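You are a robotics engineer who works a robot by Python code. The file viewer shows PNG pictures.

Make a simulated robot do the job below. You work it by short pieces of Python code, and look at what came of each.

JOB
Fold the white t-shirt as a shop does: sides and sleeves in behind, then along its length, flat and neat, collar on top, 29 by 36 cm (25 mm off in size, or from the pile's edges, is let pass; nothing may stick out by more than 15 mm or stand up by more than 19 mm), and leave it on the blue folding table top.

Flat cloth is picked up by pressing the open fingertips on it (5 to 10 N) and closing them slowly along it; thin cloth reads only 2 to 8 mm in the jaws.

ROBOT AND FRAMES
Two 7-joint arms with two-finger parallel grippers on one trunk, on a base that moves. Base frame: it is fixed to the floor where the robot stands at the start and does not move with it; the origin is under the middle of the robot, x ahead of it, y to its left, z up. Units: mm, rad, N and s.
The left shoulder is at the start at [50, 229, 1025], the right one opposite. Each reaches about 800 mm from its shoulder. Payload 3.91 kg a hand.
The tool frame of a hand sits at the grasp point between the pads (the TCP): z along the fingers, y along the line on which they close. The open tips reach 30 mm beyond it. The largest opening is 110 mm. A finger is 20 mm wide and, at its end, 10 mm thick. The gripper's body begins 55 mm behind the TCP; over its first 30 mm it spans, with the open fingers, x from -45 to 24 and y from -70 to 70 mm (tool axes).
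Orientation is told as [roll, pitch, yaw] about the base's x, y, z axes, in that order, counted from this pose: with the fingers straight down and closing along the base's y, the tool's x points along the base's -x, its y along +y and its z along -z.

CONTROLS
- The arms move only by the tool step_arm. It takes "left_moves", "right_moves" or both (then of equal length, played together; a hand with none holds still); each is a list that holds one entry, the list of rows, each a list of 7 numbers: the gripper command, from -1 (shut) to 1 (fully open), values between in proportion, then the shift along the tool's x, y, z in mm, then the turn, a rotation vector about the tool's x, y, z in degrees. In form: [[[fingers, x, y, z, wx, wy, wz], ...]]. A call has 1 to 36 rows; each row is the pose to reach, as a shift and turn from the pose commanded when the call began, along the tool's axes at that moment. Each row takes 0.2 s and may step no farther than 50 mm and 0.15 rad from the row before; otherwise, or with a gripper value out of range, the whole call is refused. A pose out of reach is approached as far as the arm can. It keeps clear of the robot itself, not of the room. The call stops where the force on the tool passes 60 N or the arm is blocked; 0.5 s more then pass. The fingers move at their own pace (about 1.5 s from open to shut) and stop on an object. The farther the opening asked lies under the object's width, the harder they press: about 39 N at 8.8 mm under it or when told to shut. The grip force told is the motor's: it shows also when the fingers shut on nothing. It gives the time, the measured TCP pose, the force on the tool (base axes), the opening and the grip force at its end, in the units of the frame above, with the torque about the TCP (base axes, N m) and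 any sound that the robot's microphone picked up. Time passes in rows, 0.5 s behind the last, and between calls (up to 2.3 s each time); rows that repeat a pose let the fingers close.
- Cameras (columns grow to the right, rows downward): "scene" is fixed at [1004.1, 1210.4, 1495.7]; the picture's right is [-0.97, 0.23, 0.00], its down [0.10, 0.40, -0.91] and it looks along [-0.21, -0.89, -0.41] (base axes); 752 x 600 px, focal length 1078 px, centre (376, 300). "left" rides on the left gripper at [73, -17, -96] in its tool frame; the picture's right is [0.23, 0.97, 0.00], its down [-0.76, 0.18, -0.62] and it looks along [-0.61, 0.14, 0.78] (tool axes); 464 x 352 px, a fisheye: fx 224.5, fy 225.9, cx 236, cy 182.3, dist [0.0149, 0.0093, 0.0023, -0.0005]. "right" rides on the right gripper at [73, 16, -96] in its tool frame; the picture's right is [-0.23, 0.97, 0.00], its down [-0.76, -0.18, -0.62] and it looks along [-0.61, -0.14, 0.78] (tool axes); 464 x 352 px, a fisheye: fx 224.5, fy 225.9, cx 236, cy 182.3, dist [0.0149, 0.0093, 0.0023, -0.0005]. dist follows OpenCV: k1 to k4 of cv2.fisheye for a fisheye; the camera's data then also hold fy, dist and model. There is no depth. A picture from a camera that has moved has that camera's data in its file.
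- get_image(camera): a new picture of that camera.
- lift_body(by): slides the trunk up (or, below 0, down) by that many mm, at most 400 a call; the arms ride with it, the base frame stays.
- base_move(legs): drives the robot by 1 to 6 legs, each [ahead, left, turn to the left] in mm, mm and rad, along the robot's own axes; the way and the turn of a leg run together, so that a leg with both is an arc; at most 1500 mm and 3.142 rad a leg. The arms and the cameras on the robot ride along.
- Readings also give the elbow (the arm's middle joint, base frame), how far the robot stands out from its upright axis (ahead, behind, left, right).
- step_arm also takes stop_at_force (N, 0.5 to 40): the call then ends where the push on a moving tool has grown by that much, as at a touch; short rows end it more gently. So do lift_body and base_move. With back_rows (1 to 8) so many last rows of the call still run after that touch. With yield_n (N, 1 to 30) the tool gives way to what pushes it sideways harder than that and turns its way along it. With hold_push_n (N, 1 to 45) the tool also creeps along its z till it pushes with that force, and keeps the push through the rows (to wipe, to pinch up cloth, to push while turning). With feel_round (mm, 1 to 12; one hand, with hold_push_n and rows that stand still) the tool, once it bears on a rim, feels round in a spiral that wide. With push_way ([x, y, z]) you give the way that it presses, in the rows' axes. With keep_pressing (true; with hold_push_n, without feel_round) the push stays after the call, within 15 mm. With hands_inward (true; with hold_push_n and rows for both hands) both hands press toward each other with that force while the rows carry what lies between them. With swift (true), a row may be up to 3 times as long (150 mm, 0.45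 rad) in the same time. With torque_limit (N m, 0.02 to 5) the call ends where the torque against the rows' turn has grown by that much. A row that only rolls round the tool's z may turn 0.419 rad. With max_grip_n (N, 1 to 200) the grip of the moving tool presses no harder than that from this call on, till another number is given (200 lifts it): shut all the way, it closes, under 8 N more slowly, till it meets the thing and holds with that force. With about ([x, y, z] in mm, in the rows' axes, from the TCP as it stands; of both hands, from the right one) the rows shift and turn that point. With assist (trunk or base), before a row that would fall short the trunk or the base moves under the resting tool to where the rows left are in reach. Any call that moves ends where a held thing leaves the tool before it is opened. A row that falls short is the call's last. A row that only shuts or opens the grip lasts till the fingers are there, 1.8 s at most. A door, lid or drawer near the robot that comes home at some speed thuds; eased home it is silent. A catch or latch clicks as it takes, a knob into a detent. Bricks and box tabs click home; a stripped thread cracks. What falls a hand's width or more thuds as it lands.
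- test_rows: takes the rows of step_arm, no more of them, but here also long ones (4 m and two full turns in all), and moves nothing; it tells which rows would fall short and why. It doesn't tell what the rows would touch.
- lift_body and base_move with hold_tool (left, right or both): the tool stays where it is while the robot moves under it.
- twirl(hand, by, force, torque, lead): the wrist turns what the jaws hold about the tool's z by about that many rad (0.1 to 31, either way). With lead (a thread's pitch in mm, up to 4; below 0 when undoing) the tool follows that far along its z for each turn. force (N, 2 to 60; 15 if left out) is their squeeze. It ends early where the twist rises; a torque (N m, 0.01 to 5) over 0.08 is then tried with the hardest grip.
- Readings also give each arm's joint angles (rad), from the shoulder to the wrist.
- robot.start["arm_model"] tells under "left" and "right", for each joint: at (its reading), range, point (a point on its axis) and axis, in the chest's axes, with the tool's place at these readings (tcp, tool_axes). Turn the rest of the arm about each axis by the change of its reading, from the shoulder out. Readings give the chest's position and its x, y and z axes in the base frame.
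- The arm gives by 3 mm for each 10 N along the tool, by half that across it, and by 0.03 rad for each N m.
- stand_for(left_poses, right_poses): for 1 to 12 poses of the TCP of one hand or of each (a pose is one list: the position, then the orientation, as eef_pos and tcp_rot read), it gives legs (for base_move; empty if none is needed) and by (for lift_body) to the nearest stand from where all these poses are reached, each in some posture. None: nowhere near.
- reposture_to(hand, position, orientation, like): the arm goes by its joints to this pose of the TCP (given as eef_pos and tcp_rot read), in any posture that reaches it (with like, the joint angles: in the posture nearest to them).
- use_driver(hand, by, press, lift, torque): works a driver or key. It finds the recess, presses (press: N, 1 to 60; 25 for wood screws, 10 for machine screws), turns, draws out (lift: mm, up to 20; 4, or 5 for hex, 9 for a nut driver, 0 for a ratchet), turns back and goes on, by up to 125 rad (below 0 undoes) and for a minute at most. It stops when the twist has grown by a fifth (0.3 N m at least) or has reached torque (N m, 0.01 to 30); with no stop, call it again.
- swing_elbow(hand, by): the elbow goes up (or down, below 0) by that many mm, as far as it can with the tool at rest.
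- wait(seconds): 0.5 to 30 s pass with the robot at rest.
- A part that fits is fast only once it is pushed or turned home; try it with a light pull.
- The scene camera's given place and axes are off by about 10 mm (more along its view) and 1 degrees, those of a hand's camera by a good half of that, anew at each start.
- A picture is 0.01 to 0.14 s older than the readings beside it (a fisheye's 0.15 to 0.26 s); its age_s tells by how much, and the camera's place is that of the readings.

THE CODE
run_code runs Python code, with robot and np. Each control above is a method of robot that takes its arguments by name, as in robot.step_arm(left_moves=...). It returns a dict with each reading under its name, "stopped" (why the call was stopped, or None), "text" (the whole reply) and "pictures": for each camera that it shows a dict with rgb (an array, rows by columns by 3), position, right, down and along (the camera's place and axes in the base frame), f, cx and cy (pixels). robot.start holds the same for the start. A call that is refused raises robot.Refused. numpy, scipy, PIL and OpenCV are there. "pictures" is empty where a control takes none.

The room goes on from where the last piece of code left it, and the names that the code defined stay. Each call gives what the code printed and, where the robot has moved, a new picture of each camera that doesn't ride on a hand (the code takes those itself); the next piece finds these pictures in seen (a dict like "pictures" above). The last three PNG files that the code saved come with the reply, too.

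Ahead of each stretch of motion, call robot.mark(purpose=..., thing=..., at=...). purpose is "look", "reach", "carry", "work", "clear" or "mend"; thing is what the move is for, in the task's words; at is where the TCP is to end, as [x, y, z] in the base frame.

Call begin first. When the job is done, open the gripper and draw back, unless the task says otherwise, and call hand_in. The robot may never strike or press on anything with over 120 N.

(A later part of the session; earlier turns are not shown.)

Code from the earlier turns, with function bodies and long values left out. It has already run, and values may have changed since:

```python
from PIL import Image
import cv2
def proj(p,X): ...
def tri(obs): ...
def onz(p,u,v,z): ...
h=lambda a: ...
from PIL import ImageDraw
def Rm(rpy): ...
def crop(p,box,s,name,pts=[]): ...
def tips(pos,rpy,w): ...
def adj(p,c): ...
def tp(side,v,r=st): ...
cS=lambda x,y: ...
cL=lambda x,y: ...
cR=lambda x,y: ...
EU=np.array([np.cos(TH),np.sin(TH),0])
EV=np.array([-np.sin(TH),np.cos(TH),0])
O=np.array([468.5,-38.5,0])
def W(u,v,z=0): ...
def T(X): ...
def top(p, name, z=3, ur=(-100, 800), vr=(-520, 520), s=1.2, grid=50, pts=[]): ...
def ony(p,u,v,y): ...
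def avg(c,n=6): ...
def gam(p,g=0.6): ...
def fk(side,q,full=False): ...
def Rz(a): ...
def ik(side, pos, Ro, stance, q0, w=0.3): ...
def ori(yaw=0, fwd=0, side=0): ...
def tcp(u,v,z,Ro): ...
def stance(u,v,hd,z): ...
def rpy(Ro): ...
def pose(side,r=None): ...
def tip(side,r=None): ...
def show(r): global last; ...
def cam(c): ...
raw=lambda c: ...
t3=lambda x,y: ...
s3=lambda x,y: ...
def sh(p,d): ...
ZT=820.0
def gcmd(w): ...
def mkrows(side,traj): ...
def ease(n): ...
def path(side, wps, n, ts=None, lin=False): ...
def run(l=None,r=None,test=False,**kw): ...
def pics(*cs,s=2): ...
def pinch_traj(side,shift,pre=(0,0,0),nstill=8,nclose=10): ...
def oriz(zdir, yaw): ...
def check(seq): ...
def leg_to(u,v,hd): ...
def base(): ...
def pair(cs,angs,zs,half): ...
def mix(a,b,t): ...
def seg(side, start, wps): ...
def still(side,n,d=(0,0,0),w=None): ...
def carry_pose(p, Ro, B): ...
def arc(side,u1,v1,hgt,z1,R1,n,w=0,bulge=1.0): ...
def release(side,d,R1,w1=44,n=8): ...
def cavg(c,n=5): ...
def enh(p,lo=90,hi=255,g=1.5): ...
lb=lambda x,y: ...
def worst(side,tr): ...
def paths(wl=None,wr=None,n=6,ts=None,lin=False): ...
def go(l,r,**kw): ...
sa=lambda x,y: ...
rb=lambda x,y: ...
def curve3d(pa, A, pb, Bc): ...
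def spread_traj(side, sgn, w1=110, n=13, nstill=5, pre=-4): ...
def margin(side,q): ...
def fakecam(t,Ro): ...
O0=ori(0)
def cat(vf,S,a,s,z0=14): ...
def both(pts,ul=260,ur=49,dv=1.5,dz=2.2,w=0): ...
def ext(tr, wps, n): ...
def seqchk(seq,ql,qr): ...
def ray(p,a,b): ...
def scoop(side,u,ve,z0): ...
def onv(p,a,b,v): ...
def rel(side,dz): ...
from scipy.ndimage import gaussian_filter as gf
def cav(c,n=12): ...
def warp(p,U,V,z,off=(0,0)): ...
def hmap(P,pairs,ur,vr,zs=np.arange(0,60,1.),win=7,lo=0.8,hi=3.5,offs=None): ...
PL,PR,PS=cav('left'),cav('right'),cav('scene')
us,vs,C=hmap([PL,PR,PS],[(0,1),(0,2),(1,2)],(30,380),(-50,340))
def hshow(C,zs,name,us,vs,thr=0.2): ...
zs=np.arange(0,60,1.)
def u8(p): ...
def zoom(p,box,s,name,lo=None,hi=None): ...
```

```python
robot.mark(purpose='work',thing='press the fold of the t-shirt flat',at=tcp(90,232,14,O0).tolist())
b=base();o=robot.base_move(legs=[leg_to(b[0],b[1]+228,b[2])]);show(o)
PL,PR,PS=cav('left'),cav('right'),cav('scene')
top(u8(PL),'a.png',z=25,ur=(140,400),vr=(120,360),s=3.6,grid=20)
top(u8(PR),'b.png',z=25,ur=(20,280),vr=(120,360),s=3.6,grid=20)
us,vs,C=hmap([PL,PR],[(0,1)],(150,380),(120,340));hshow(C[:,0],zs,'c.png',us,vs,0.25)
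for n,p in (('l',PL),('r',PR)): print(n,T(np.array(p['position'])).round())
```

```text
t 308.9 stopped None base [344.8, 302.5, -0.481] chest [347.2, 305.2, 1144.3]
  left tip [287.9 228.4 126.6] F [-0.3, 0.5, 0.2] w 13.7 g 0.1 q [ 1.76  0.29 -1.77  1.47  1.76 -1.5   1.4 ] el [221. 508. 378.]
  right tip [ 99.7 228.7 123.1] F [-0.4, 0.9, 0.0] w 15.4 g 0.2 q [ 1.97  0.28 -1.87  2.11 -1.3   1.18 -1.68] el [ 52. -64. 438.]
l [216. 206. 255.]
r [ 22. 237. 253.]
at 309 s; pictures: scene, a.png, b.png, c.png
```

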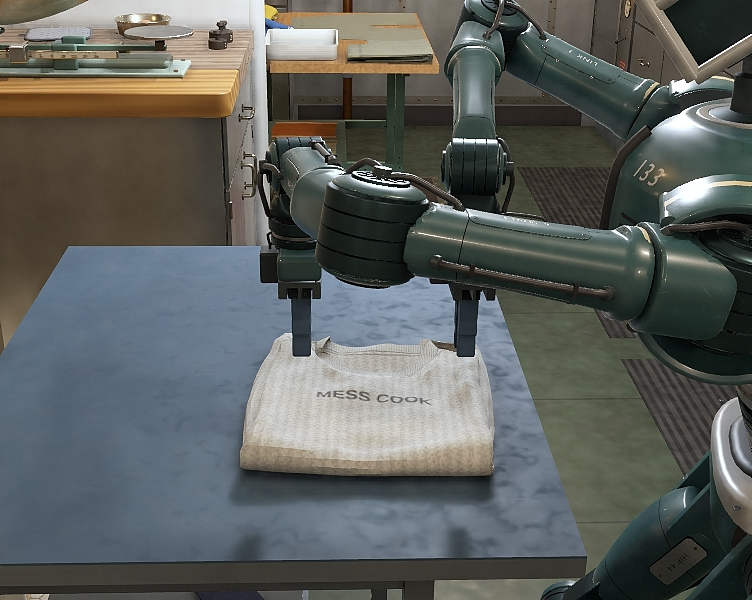

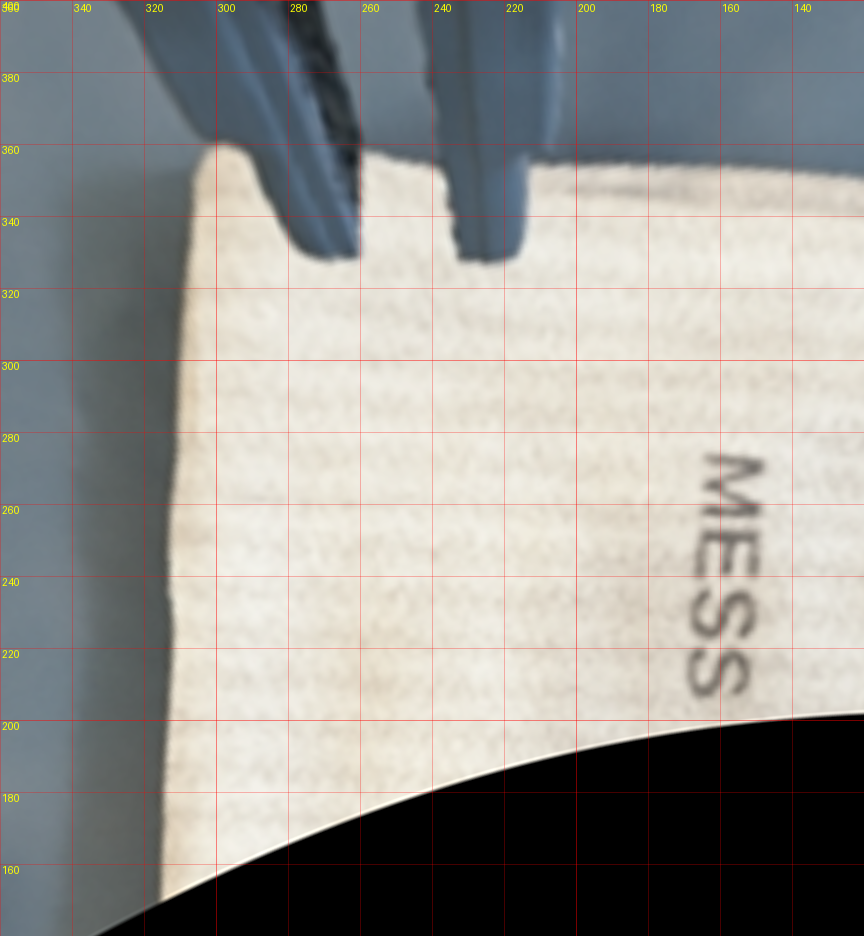

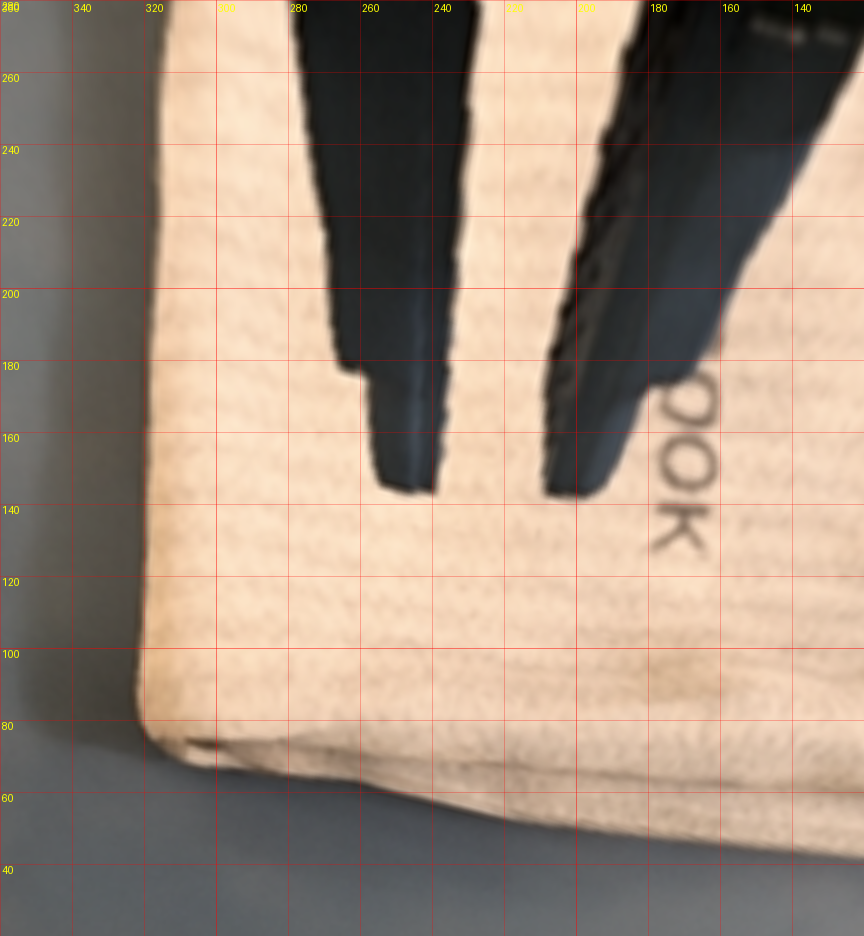

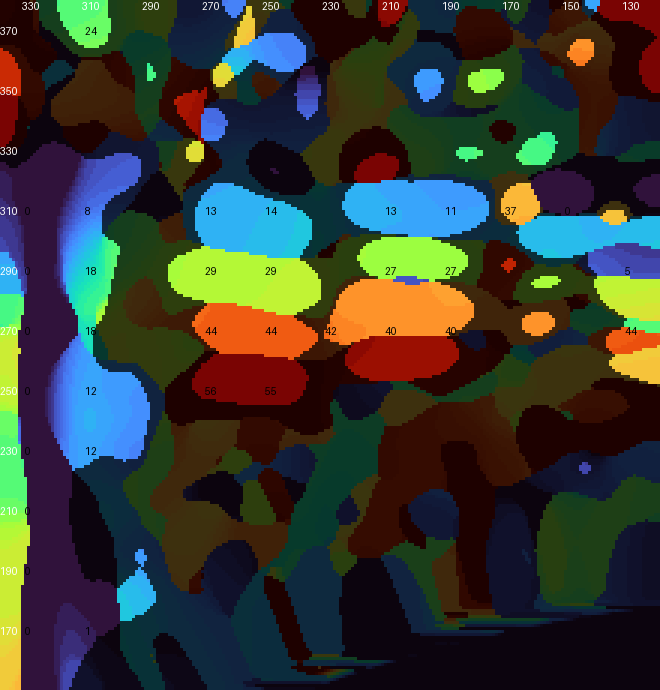

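```python
R6=ori(0,0,1.5)
l,r=paths([((328,227,75),R6,0),((334,226,24),R6,0)],[((92,237,72),R6,0),((90,238,20),R6,0)],n=8)
o=go(l,r)
l=spread_traj('left',1,w1=80,n=11,nstill=6);r=spread_traj('right',1,w1=84,n=11,nstill=6)
o=run(l,r,hold_push_n=9)
pl,pr=pics('left','right')
ps=cavg('scene');crop(ps,(210,280,540,520),4,'c.png')
```

```text
every row is in reach
t 311.5 stopped None base [346.2, 301.6, -0.476] chest [347.3, 303.9, 1144.5]
  left tip [333.8 225.6  23.6] F [-0.4, 0.0, 0.6] w 0.0 g 28.4 q [ 1.57  0.23 -1.84  1.24  1.65 -1.34  1.26] el [225. 489. 319.]
  right tip [ 90.5 237.   20.3] F [-0.1, 0.3, 0.6] w 0.0 g 30.5 q [ 1.8   0.15 -2.06  2.08 -1.59  1.03 -1.52] el [ 83. -31. 387.]
["left joints allow a turn about the tool's z of: [4.189, -1.745]", "right joints allow a turn about the tool's z of: [4.538, -1.396]"]
t 315.6 stopped None base [346.2, 301.7, -0.476] chest [347.2, 303.8, 1144.3]
  left tip [334.5 265.2  15. ] F [-0.5, -0.7, 2.0] w 80.1 g 0.1 q [ 1.56  0.36 -1.85  1.36  1.61 -1.31  1.25] el [225. 529. 316.]
  right tip [ 90.4 278.8  12.9] F [-0.3, 0.1, 1.7] w 84.0 g 0.0 q [ 1.76  0.02 -2.03  1.99 -1.58  1.06 -1.47] el [ 97.   7. 373.]
["left joints allow a turn about the tool's z of: [4.189, -1.745]", "right joints allow a turn about the tool's z of: [4.363, -1.396]"]
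at 316 s; pictures: scene, left.png, right.png, c.png
```

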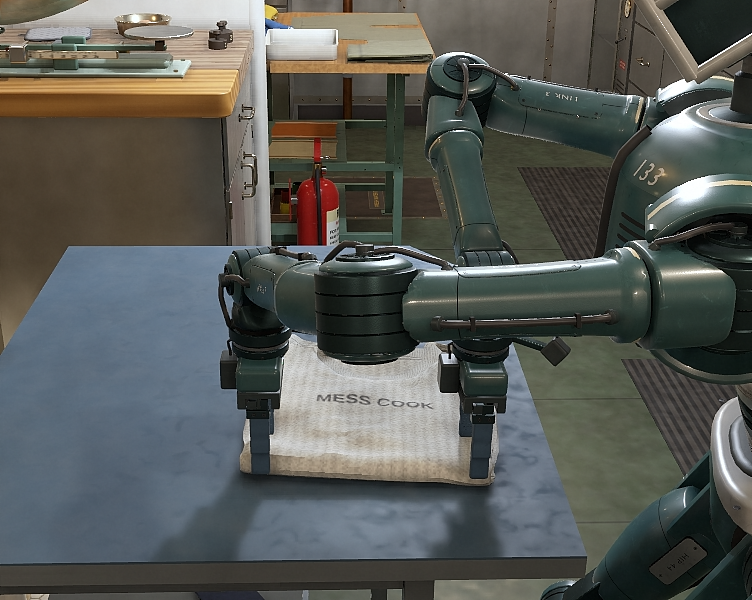

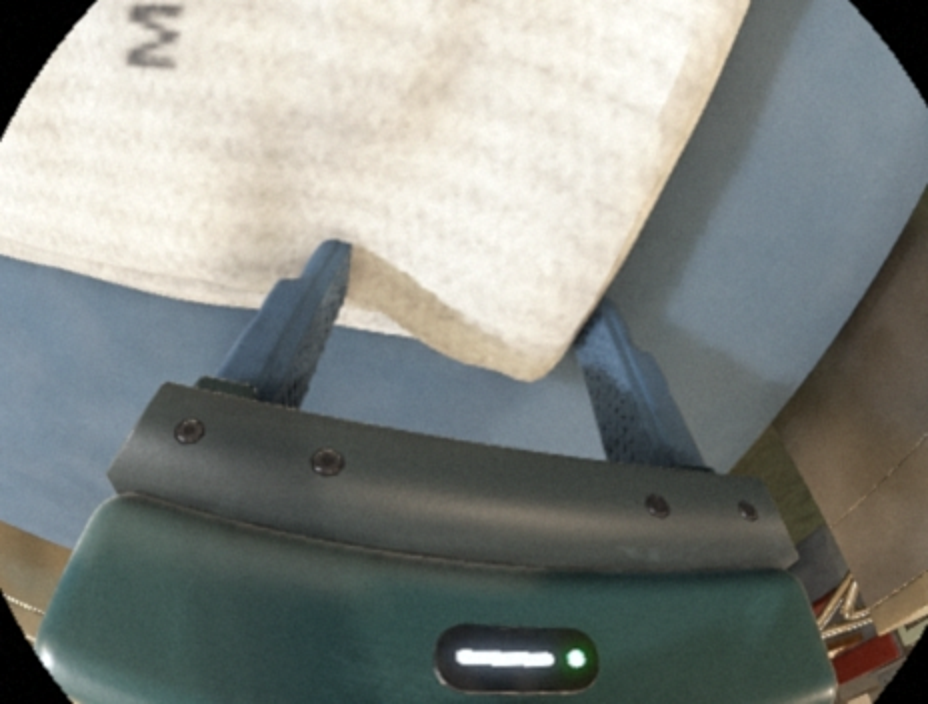

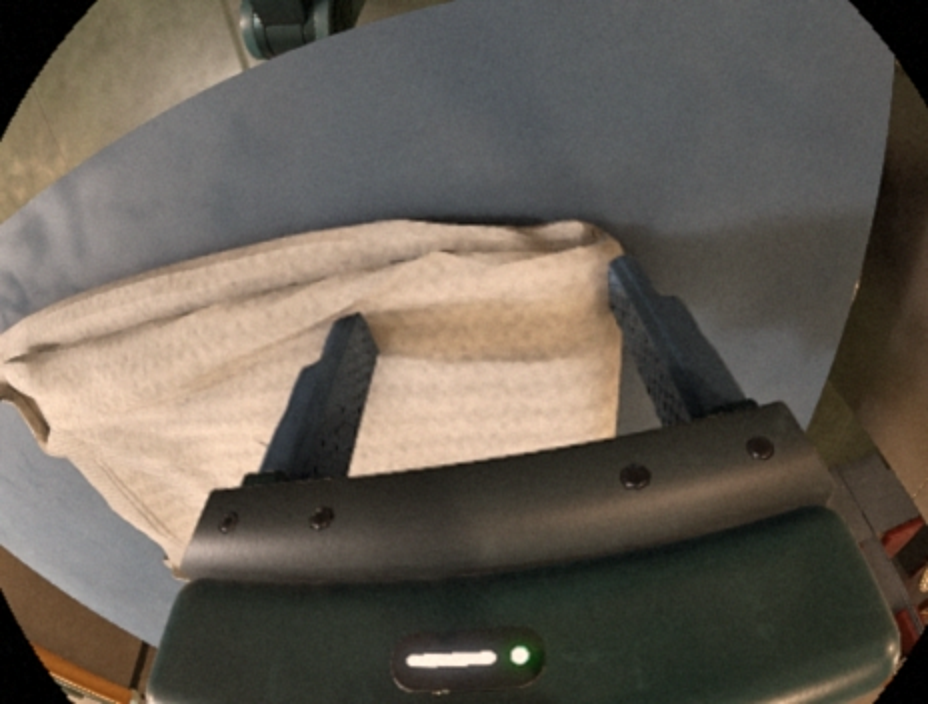

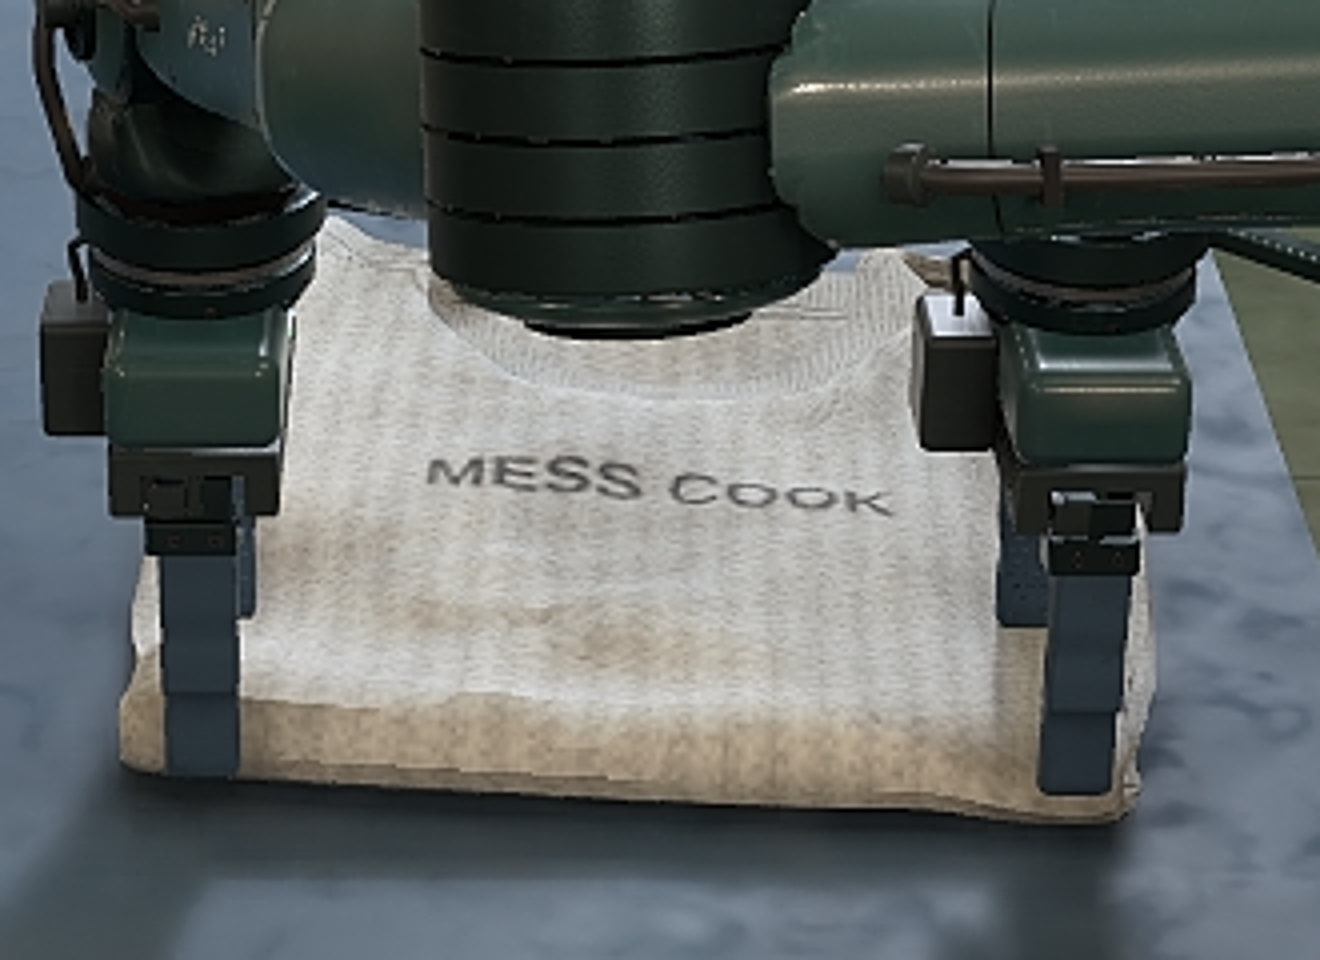

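```python
l,r=paths([(tip('left')+[0,3,25],R6,84),((325,262,112),O0,60)],[(tip('right')+[0,3,25],R6,88),((98,274,108),O0,60)],n=6)
o=go(l,r)
PL1,PR1,PS1=PL,PR,PS
PL,PR,PS=cav('left'),cav('right'),cav('scene')
top(u8(PL),'a.png',z=25,ur=(140,400),vr=(120,360),s=3.6,grid=20)
top(u8(PR),'b.png',z=25,ur=(20,280),vr=(120,360),s=3.6,grid=20)
crop(u8(PS),(210,280,540,520),4,'c.png')
for n,p in (('l',PL),('r',PR)): print(n,T(np.array(p['position'])).round())
```

```text
every row is in reach
t 317.5 stopped None base [346.2, 301.7, -0.476] chest [347.2, 303.9, 1143.7]
  left tip [324.8 261.8 111.2] F [-0.1, 0.3, 0.0] w 59.6 g 0.1 q [ 1.72  0.4  -1.76  1.44  1.72 -1.46  1.29] el [222. 541. 363.]
  right tip [ 98.  274.6 107.4] F [-0.1, 0.7, 0.0] w 59.6 g 0.1 q [ 1.91  0.09 -1.83  2.   -1.34  1.23 -1.57] el [ 80.  -9. 423.]
["left joints allow a turn about the tool's z of: [4.189, -1.745]", "right joints allow a turn about the tool's z of: [5.061, -1.396]"]
l [253. 244. 241.]
r [ 20. 289. 236.]
at 318 s; pictures: scene, a.png, b.png, c.png
```

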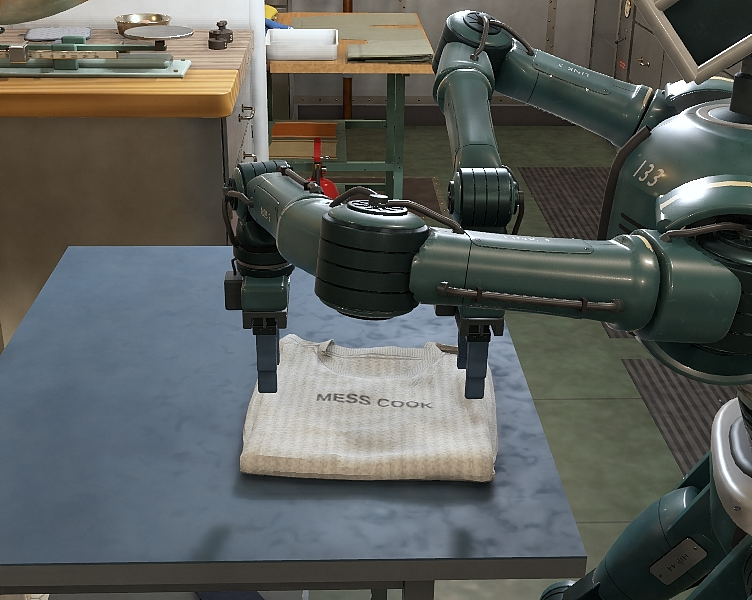

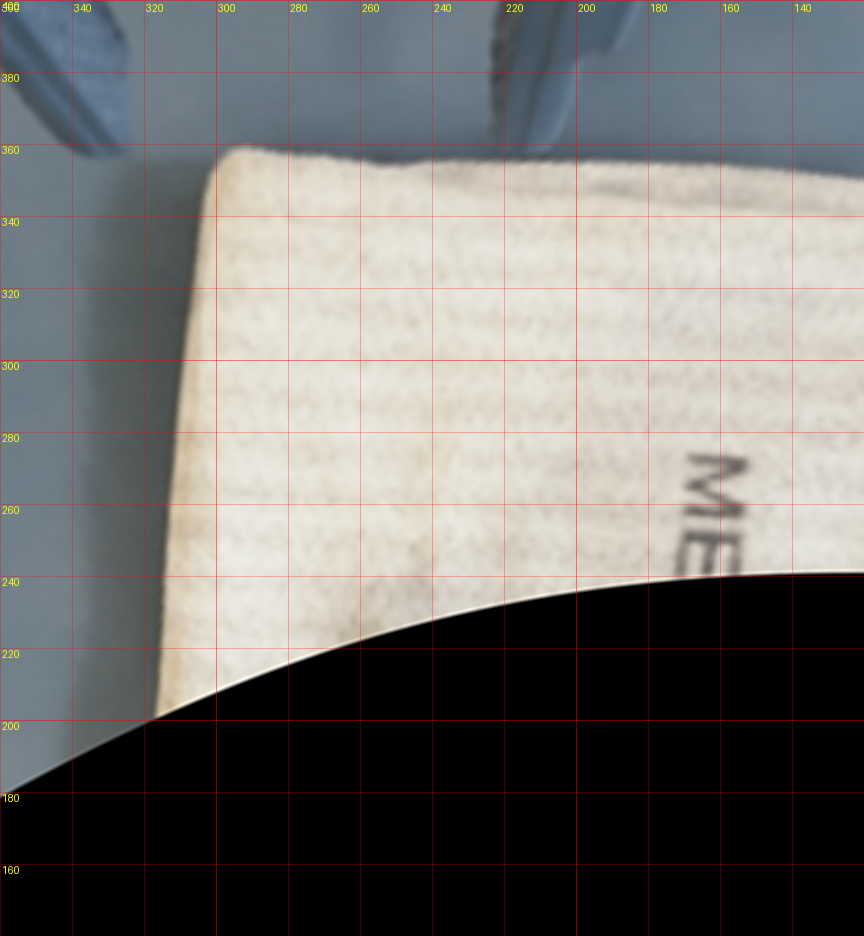

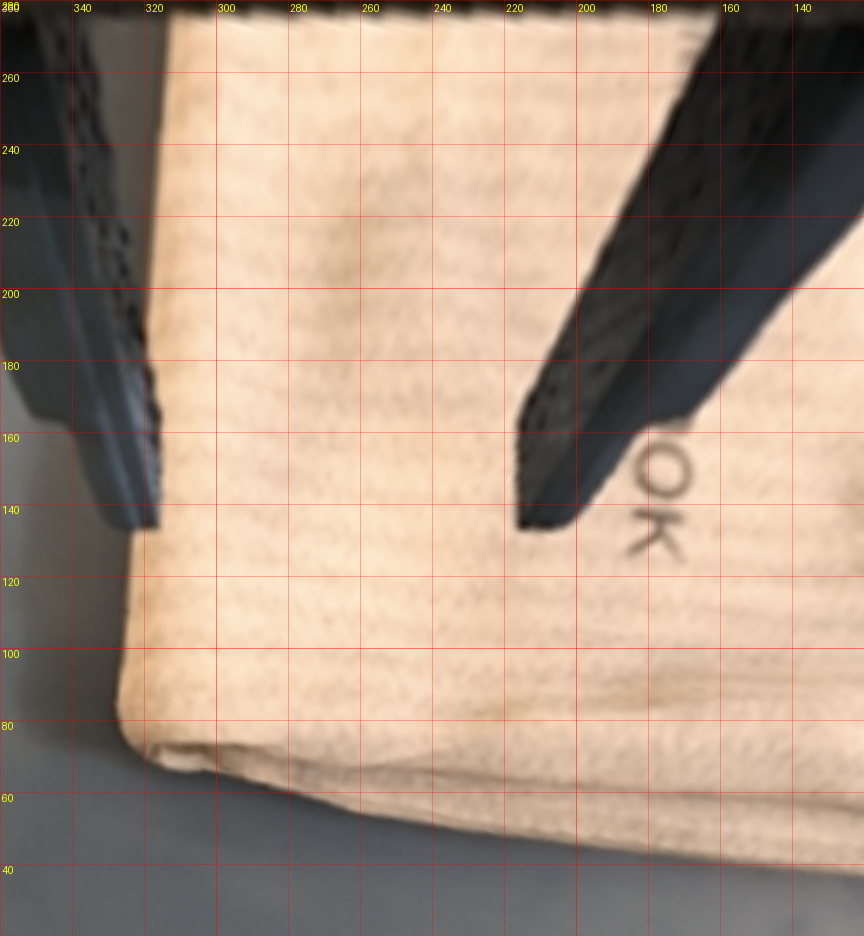

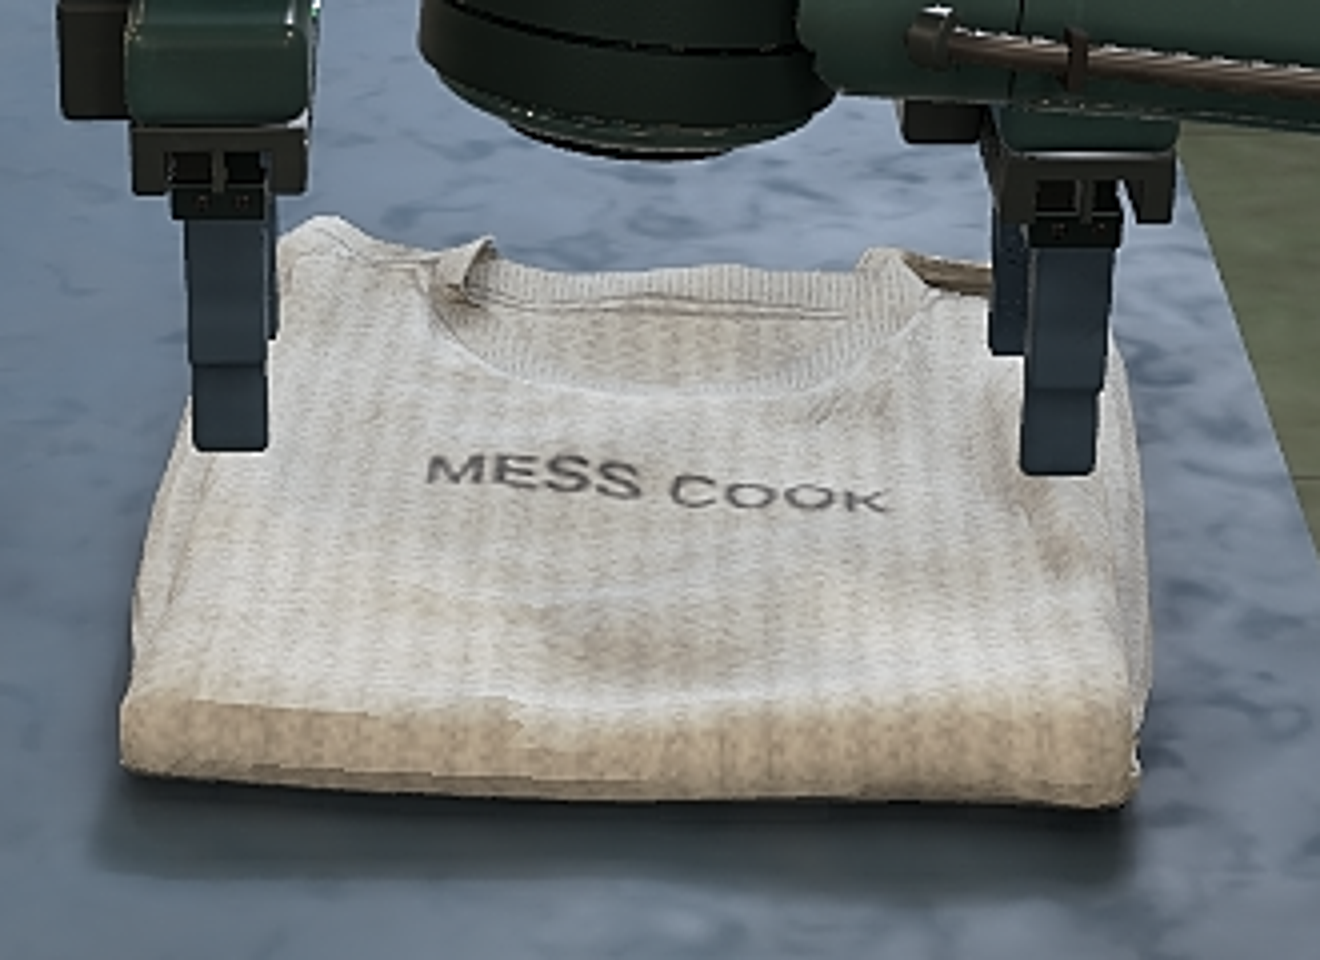

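```python
us,vs,C=hmap([PL,PR,PS],[(0,1),(0,2),(1,2)],(30,380),(60,340),win=6)
hshow(C[:,1],zs,'a.png',us,vs,0.25);hshow(C[:,2],zs,'b.png',us,vs,0.25)
top(u8(PS),'c.png',z=12,ur=(20,400),vr=(-60,380),s=2.5,grid=20);
```

```text
at 318 s; pictures: a.png, b.png, c.png
```

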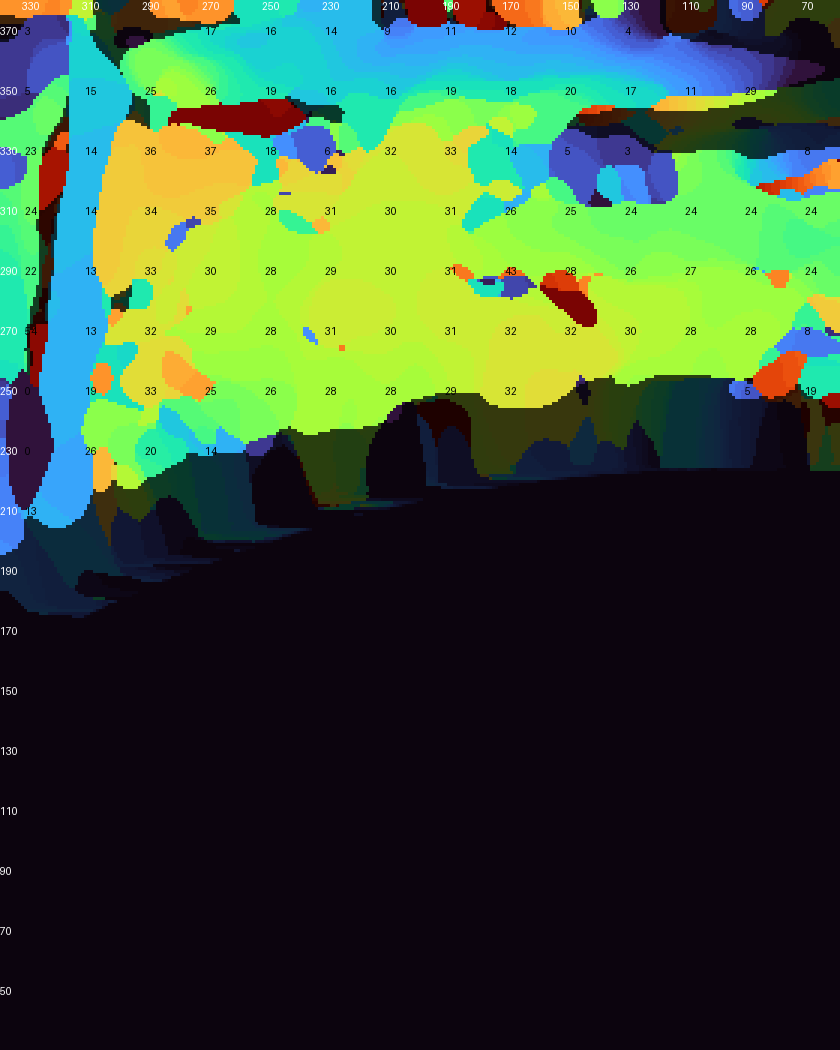

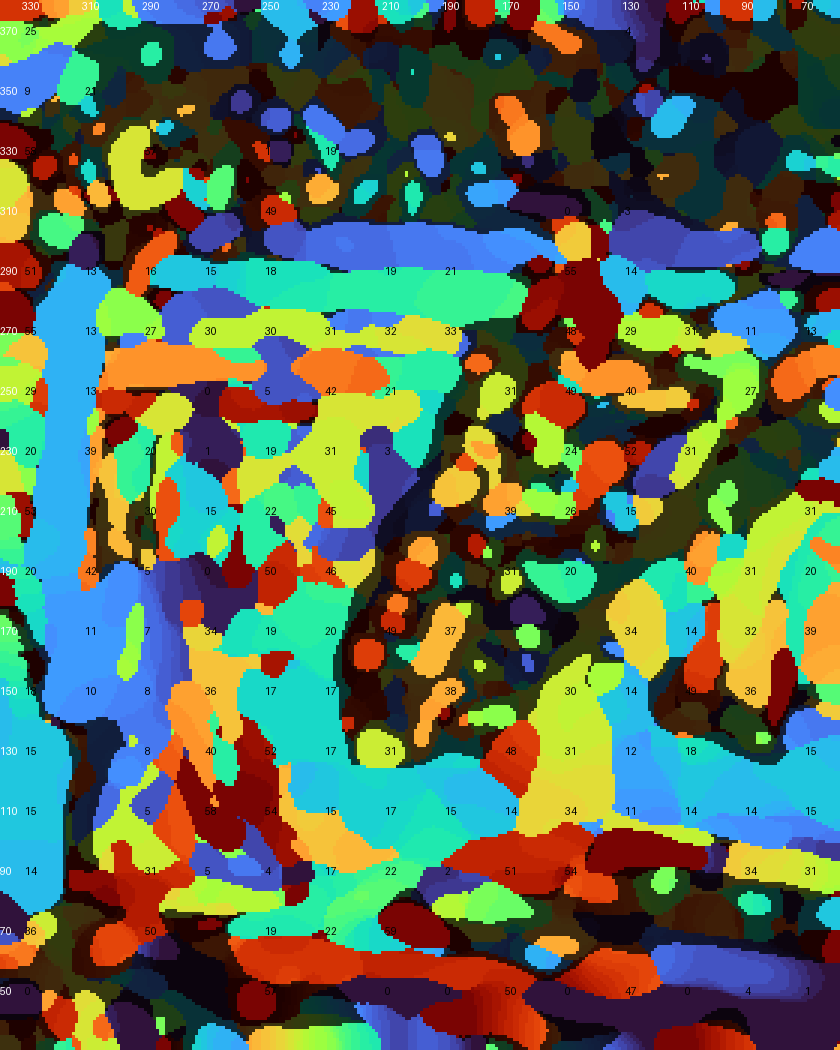

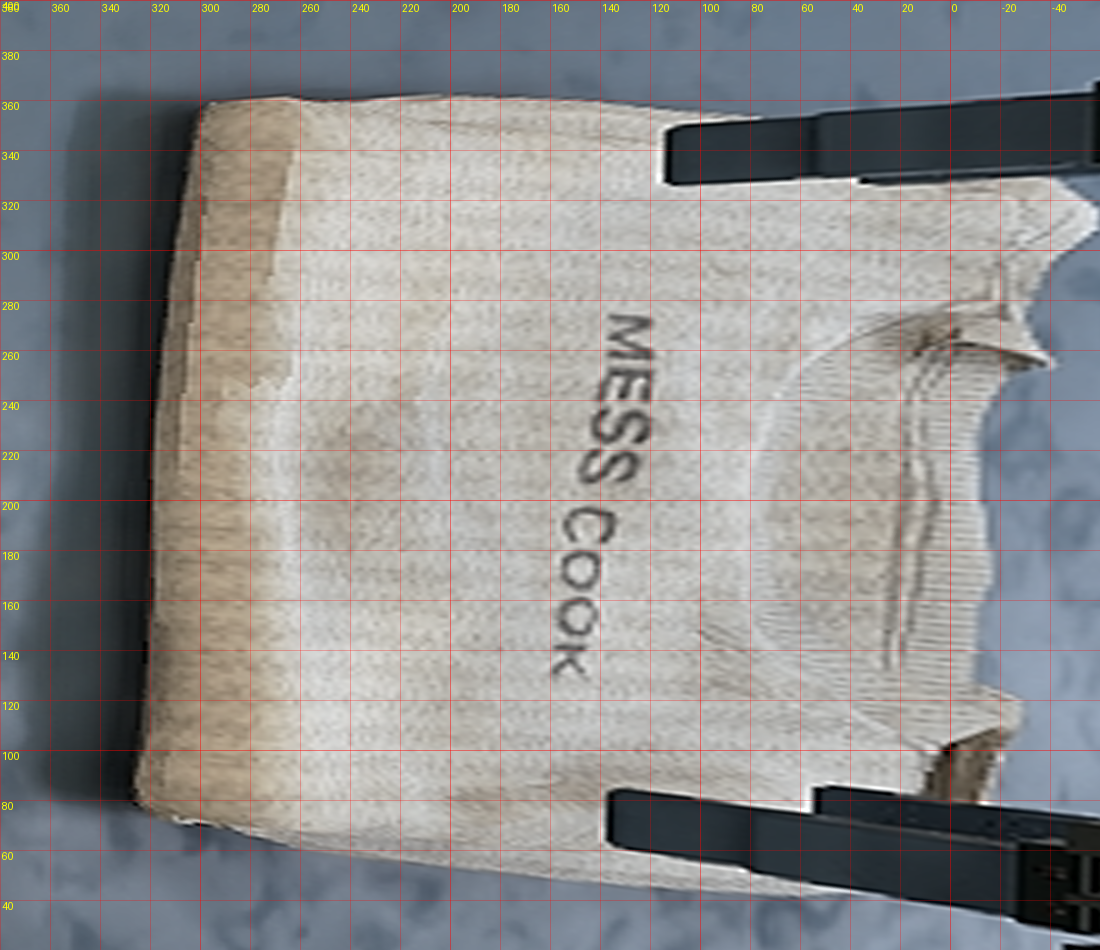

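```python
robot.mark(purpose='reach',thing='side edges of the folded t-shirt',at=tcp(25,110,3,O0).tolist())
b=base();o=robot.base_move(legs=[leg_to(b[0],b[1]-165,b[2])]);show(o)
PL2,PR2,PS2=PL,PR,PS
PL,PR,PS=cav('left'),cav('right'),cav('scene')
top(u8(PL),'a.png',z=12,ur=(220,400),vr=(-60,350),s=3.4,grid=20)
top(u8(PR),'b.png',z=12,ur=(10,260),vr=(-60,350),s=3.4,grid=20)
top(u8(PS),'c.png',z=10,ur=(20,400),vr=(-80,380),s=2.5,grid=20)
for n,p in (('l',PL),('r',PR)): print(n,T(np.array(p['position'])).round())
```

```text
t 319.7 stopped None base [317.1, 146.5, -0.483] chest [313.7, 146.7, 1143.7]
  left tip [325.9  99.7 110.9] F [-0.2, 0.1, 0.1] w 59.6 g 0.1 q [ 1.72  0.4  -1.76  1.44  1.72 -1.46  1.29] el [224. 378. 363.]
  right tip [ 99.1 112.4 107. ] F [-0.2, 0.4, 0.0] w 59.6 g 0.1 q [ 1.91  0.09 -1.83  2.01 -1.34  1.23 -1.57] el [  80. -171.  423.]
l [254.  82. 240.]
r [ 21. 127. 236.]
at 320 s; pictures: scene, a.png, b.png, c.png
```

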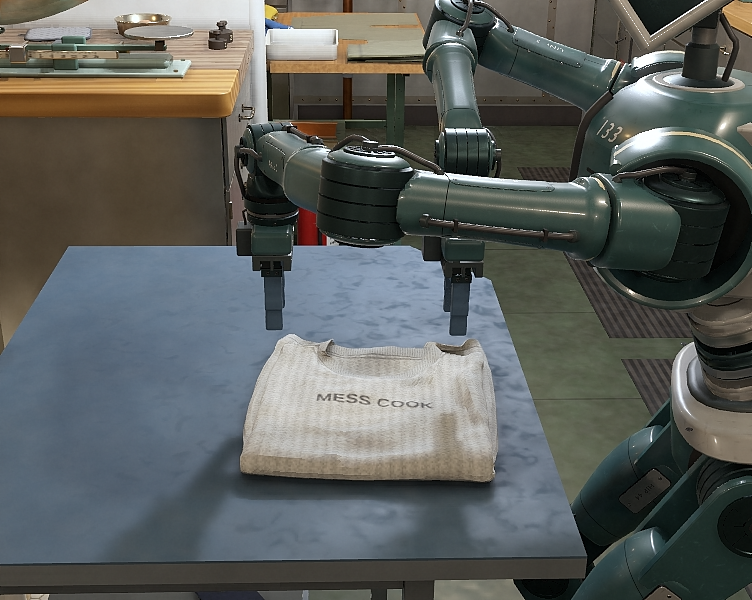

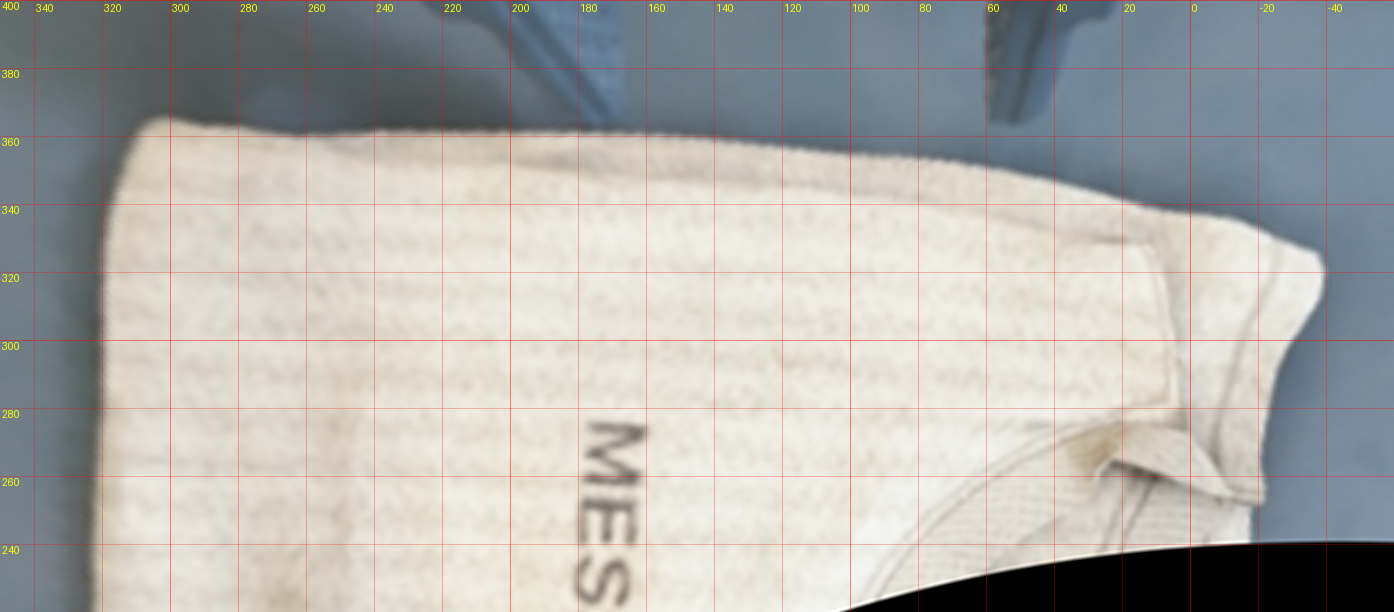

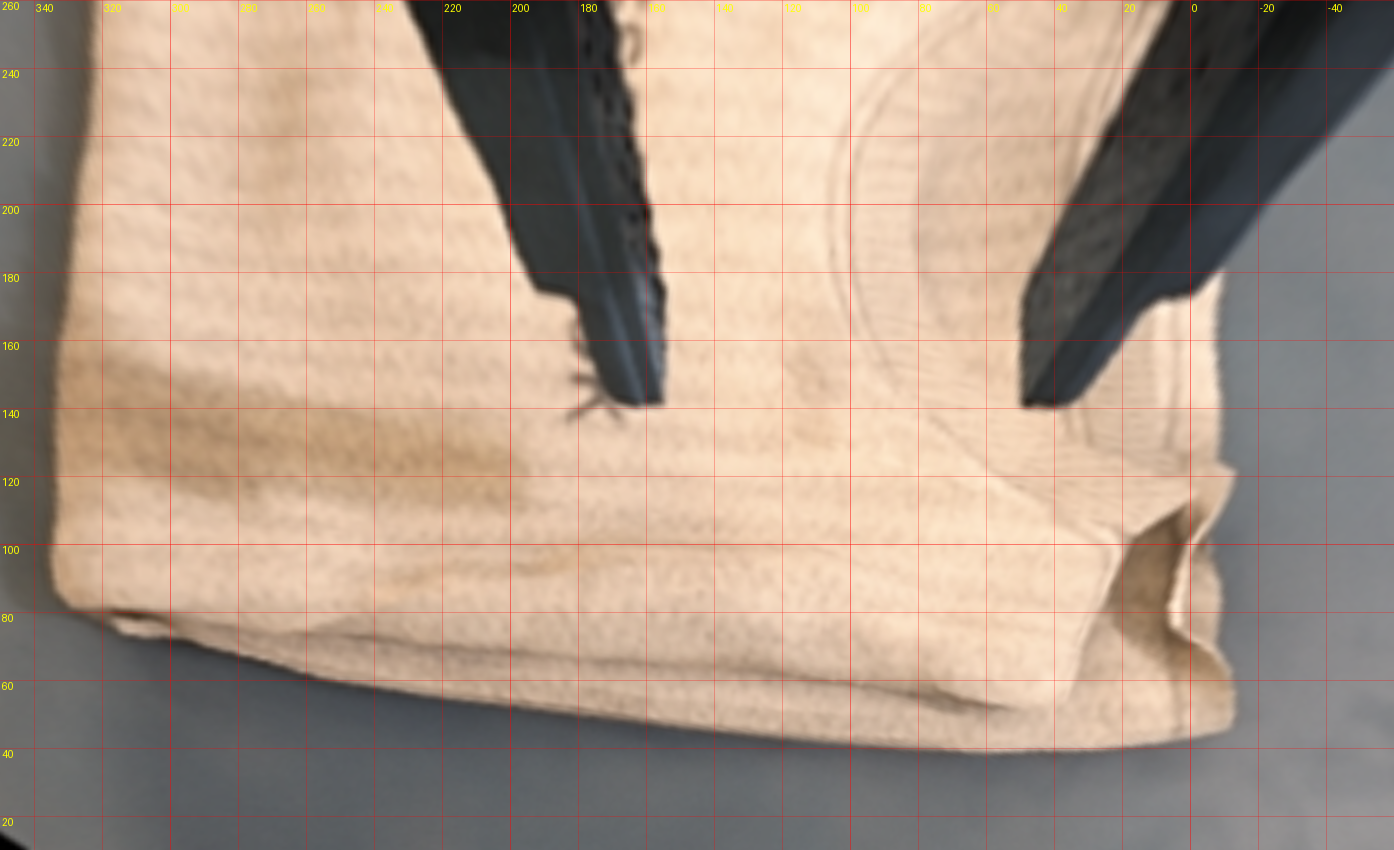

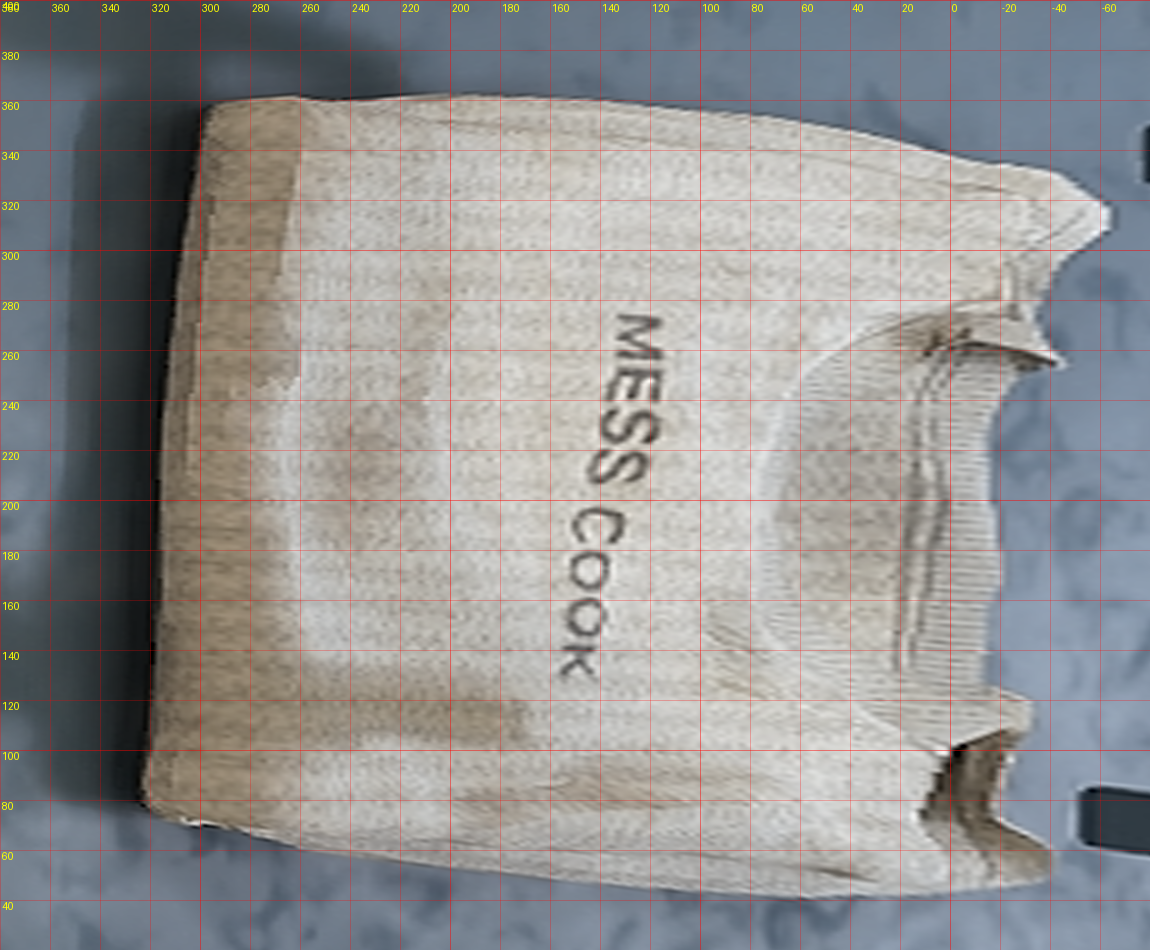

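```python
p0=dict(PS);p0['rgb']=robot.start['pictures']['scene']['rgb']
top(p0,'a.png',z=2,ur=(-30,760),vr=(-460,470),s=1.4,grid=50)
crop(p0,(0,0,752,600),2,'b.png')
crop(u8(PS),(210,300,540,520),4,'c.png')
```

```text
at 320 s; pictures: a.png, b.png, c.png
```

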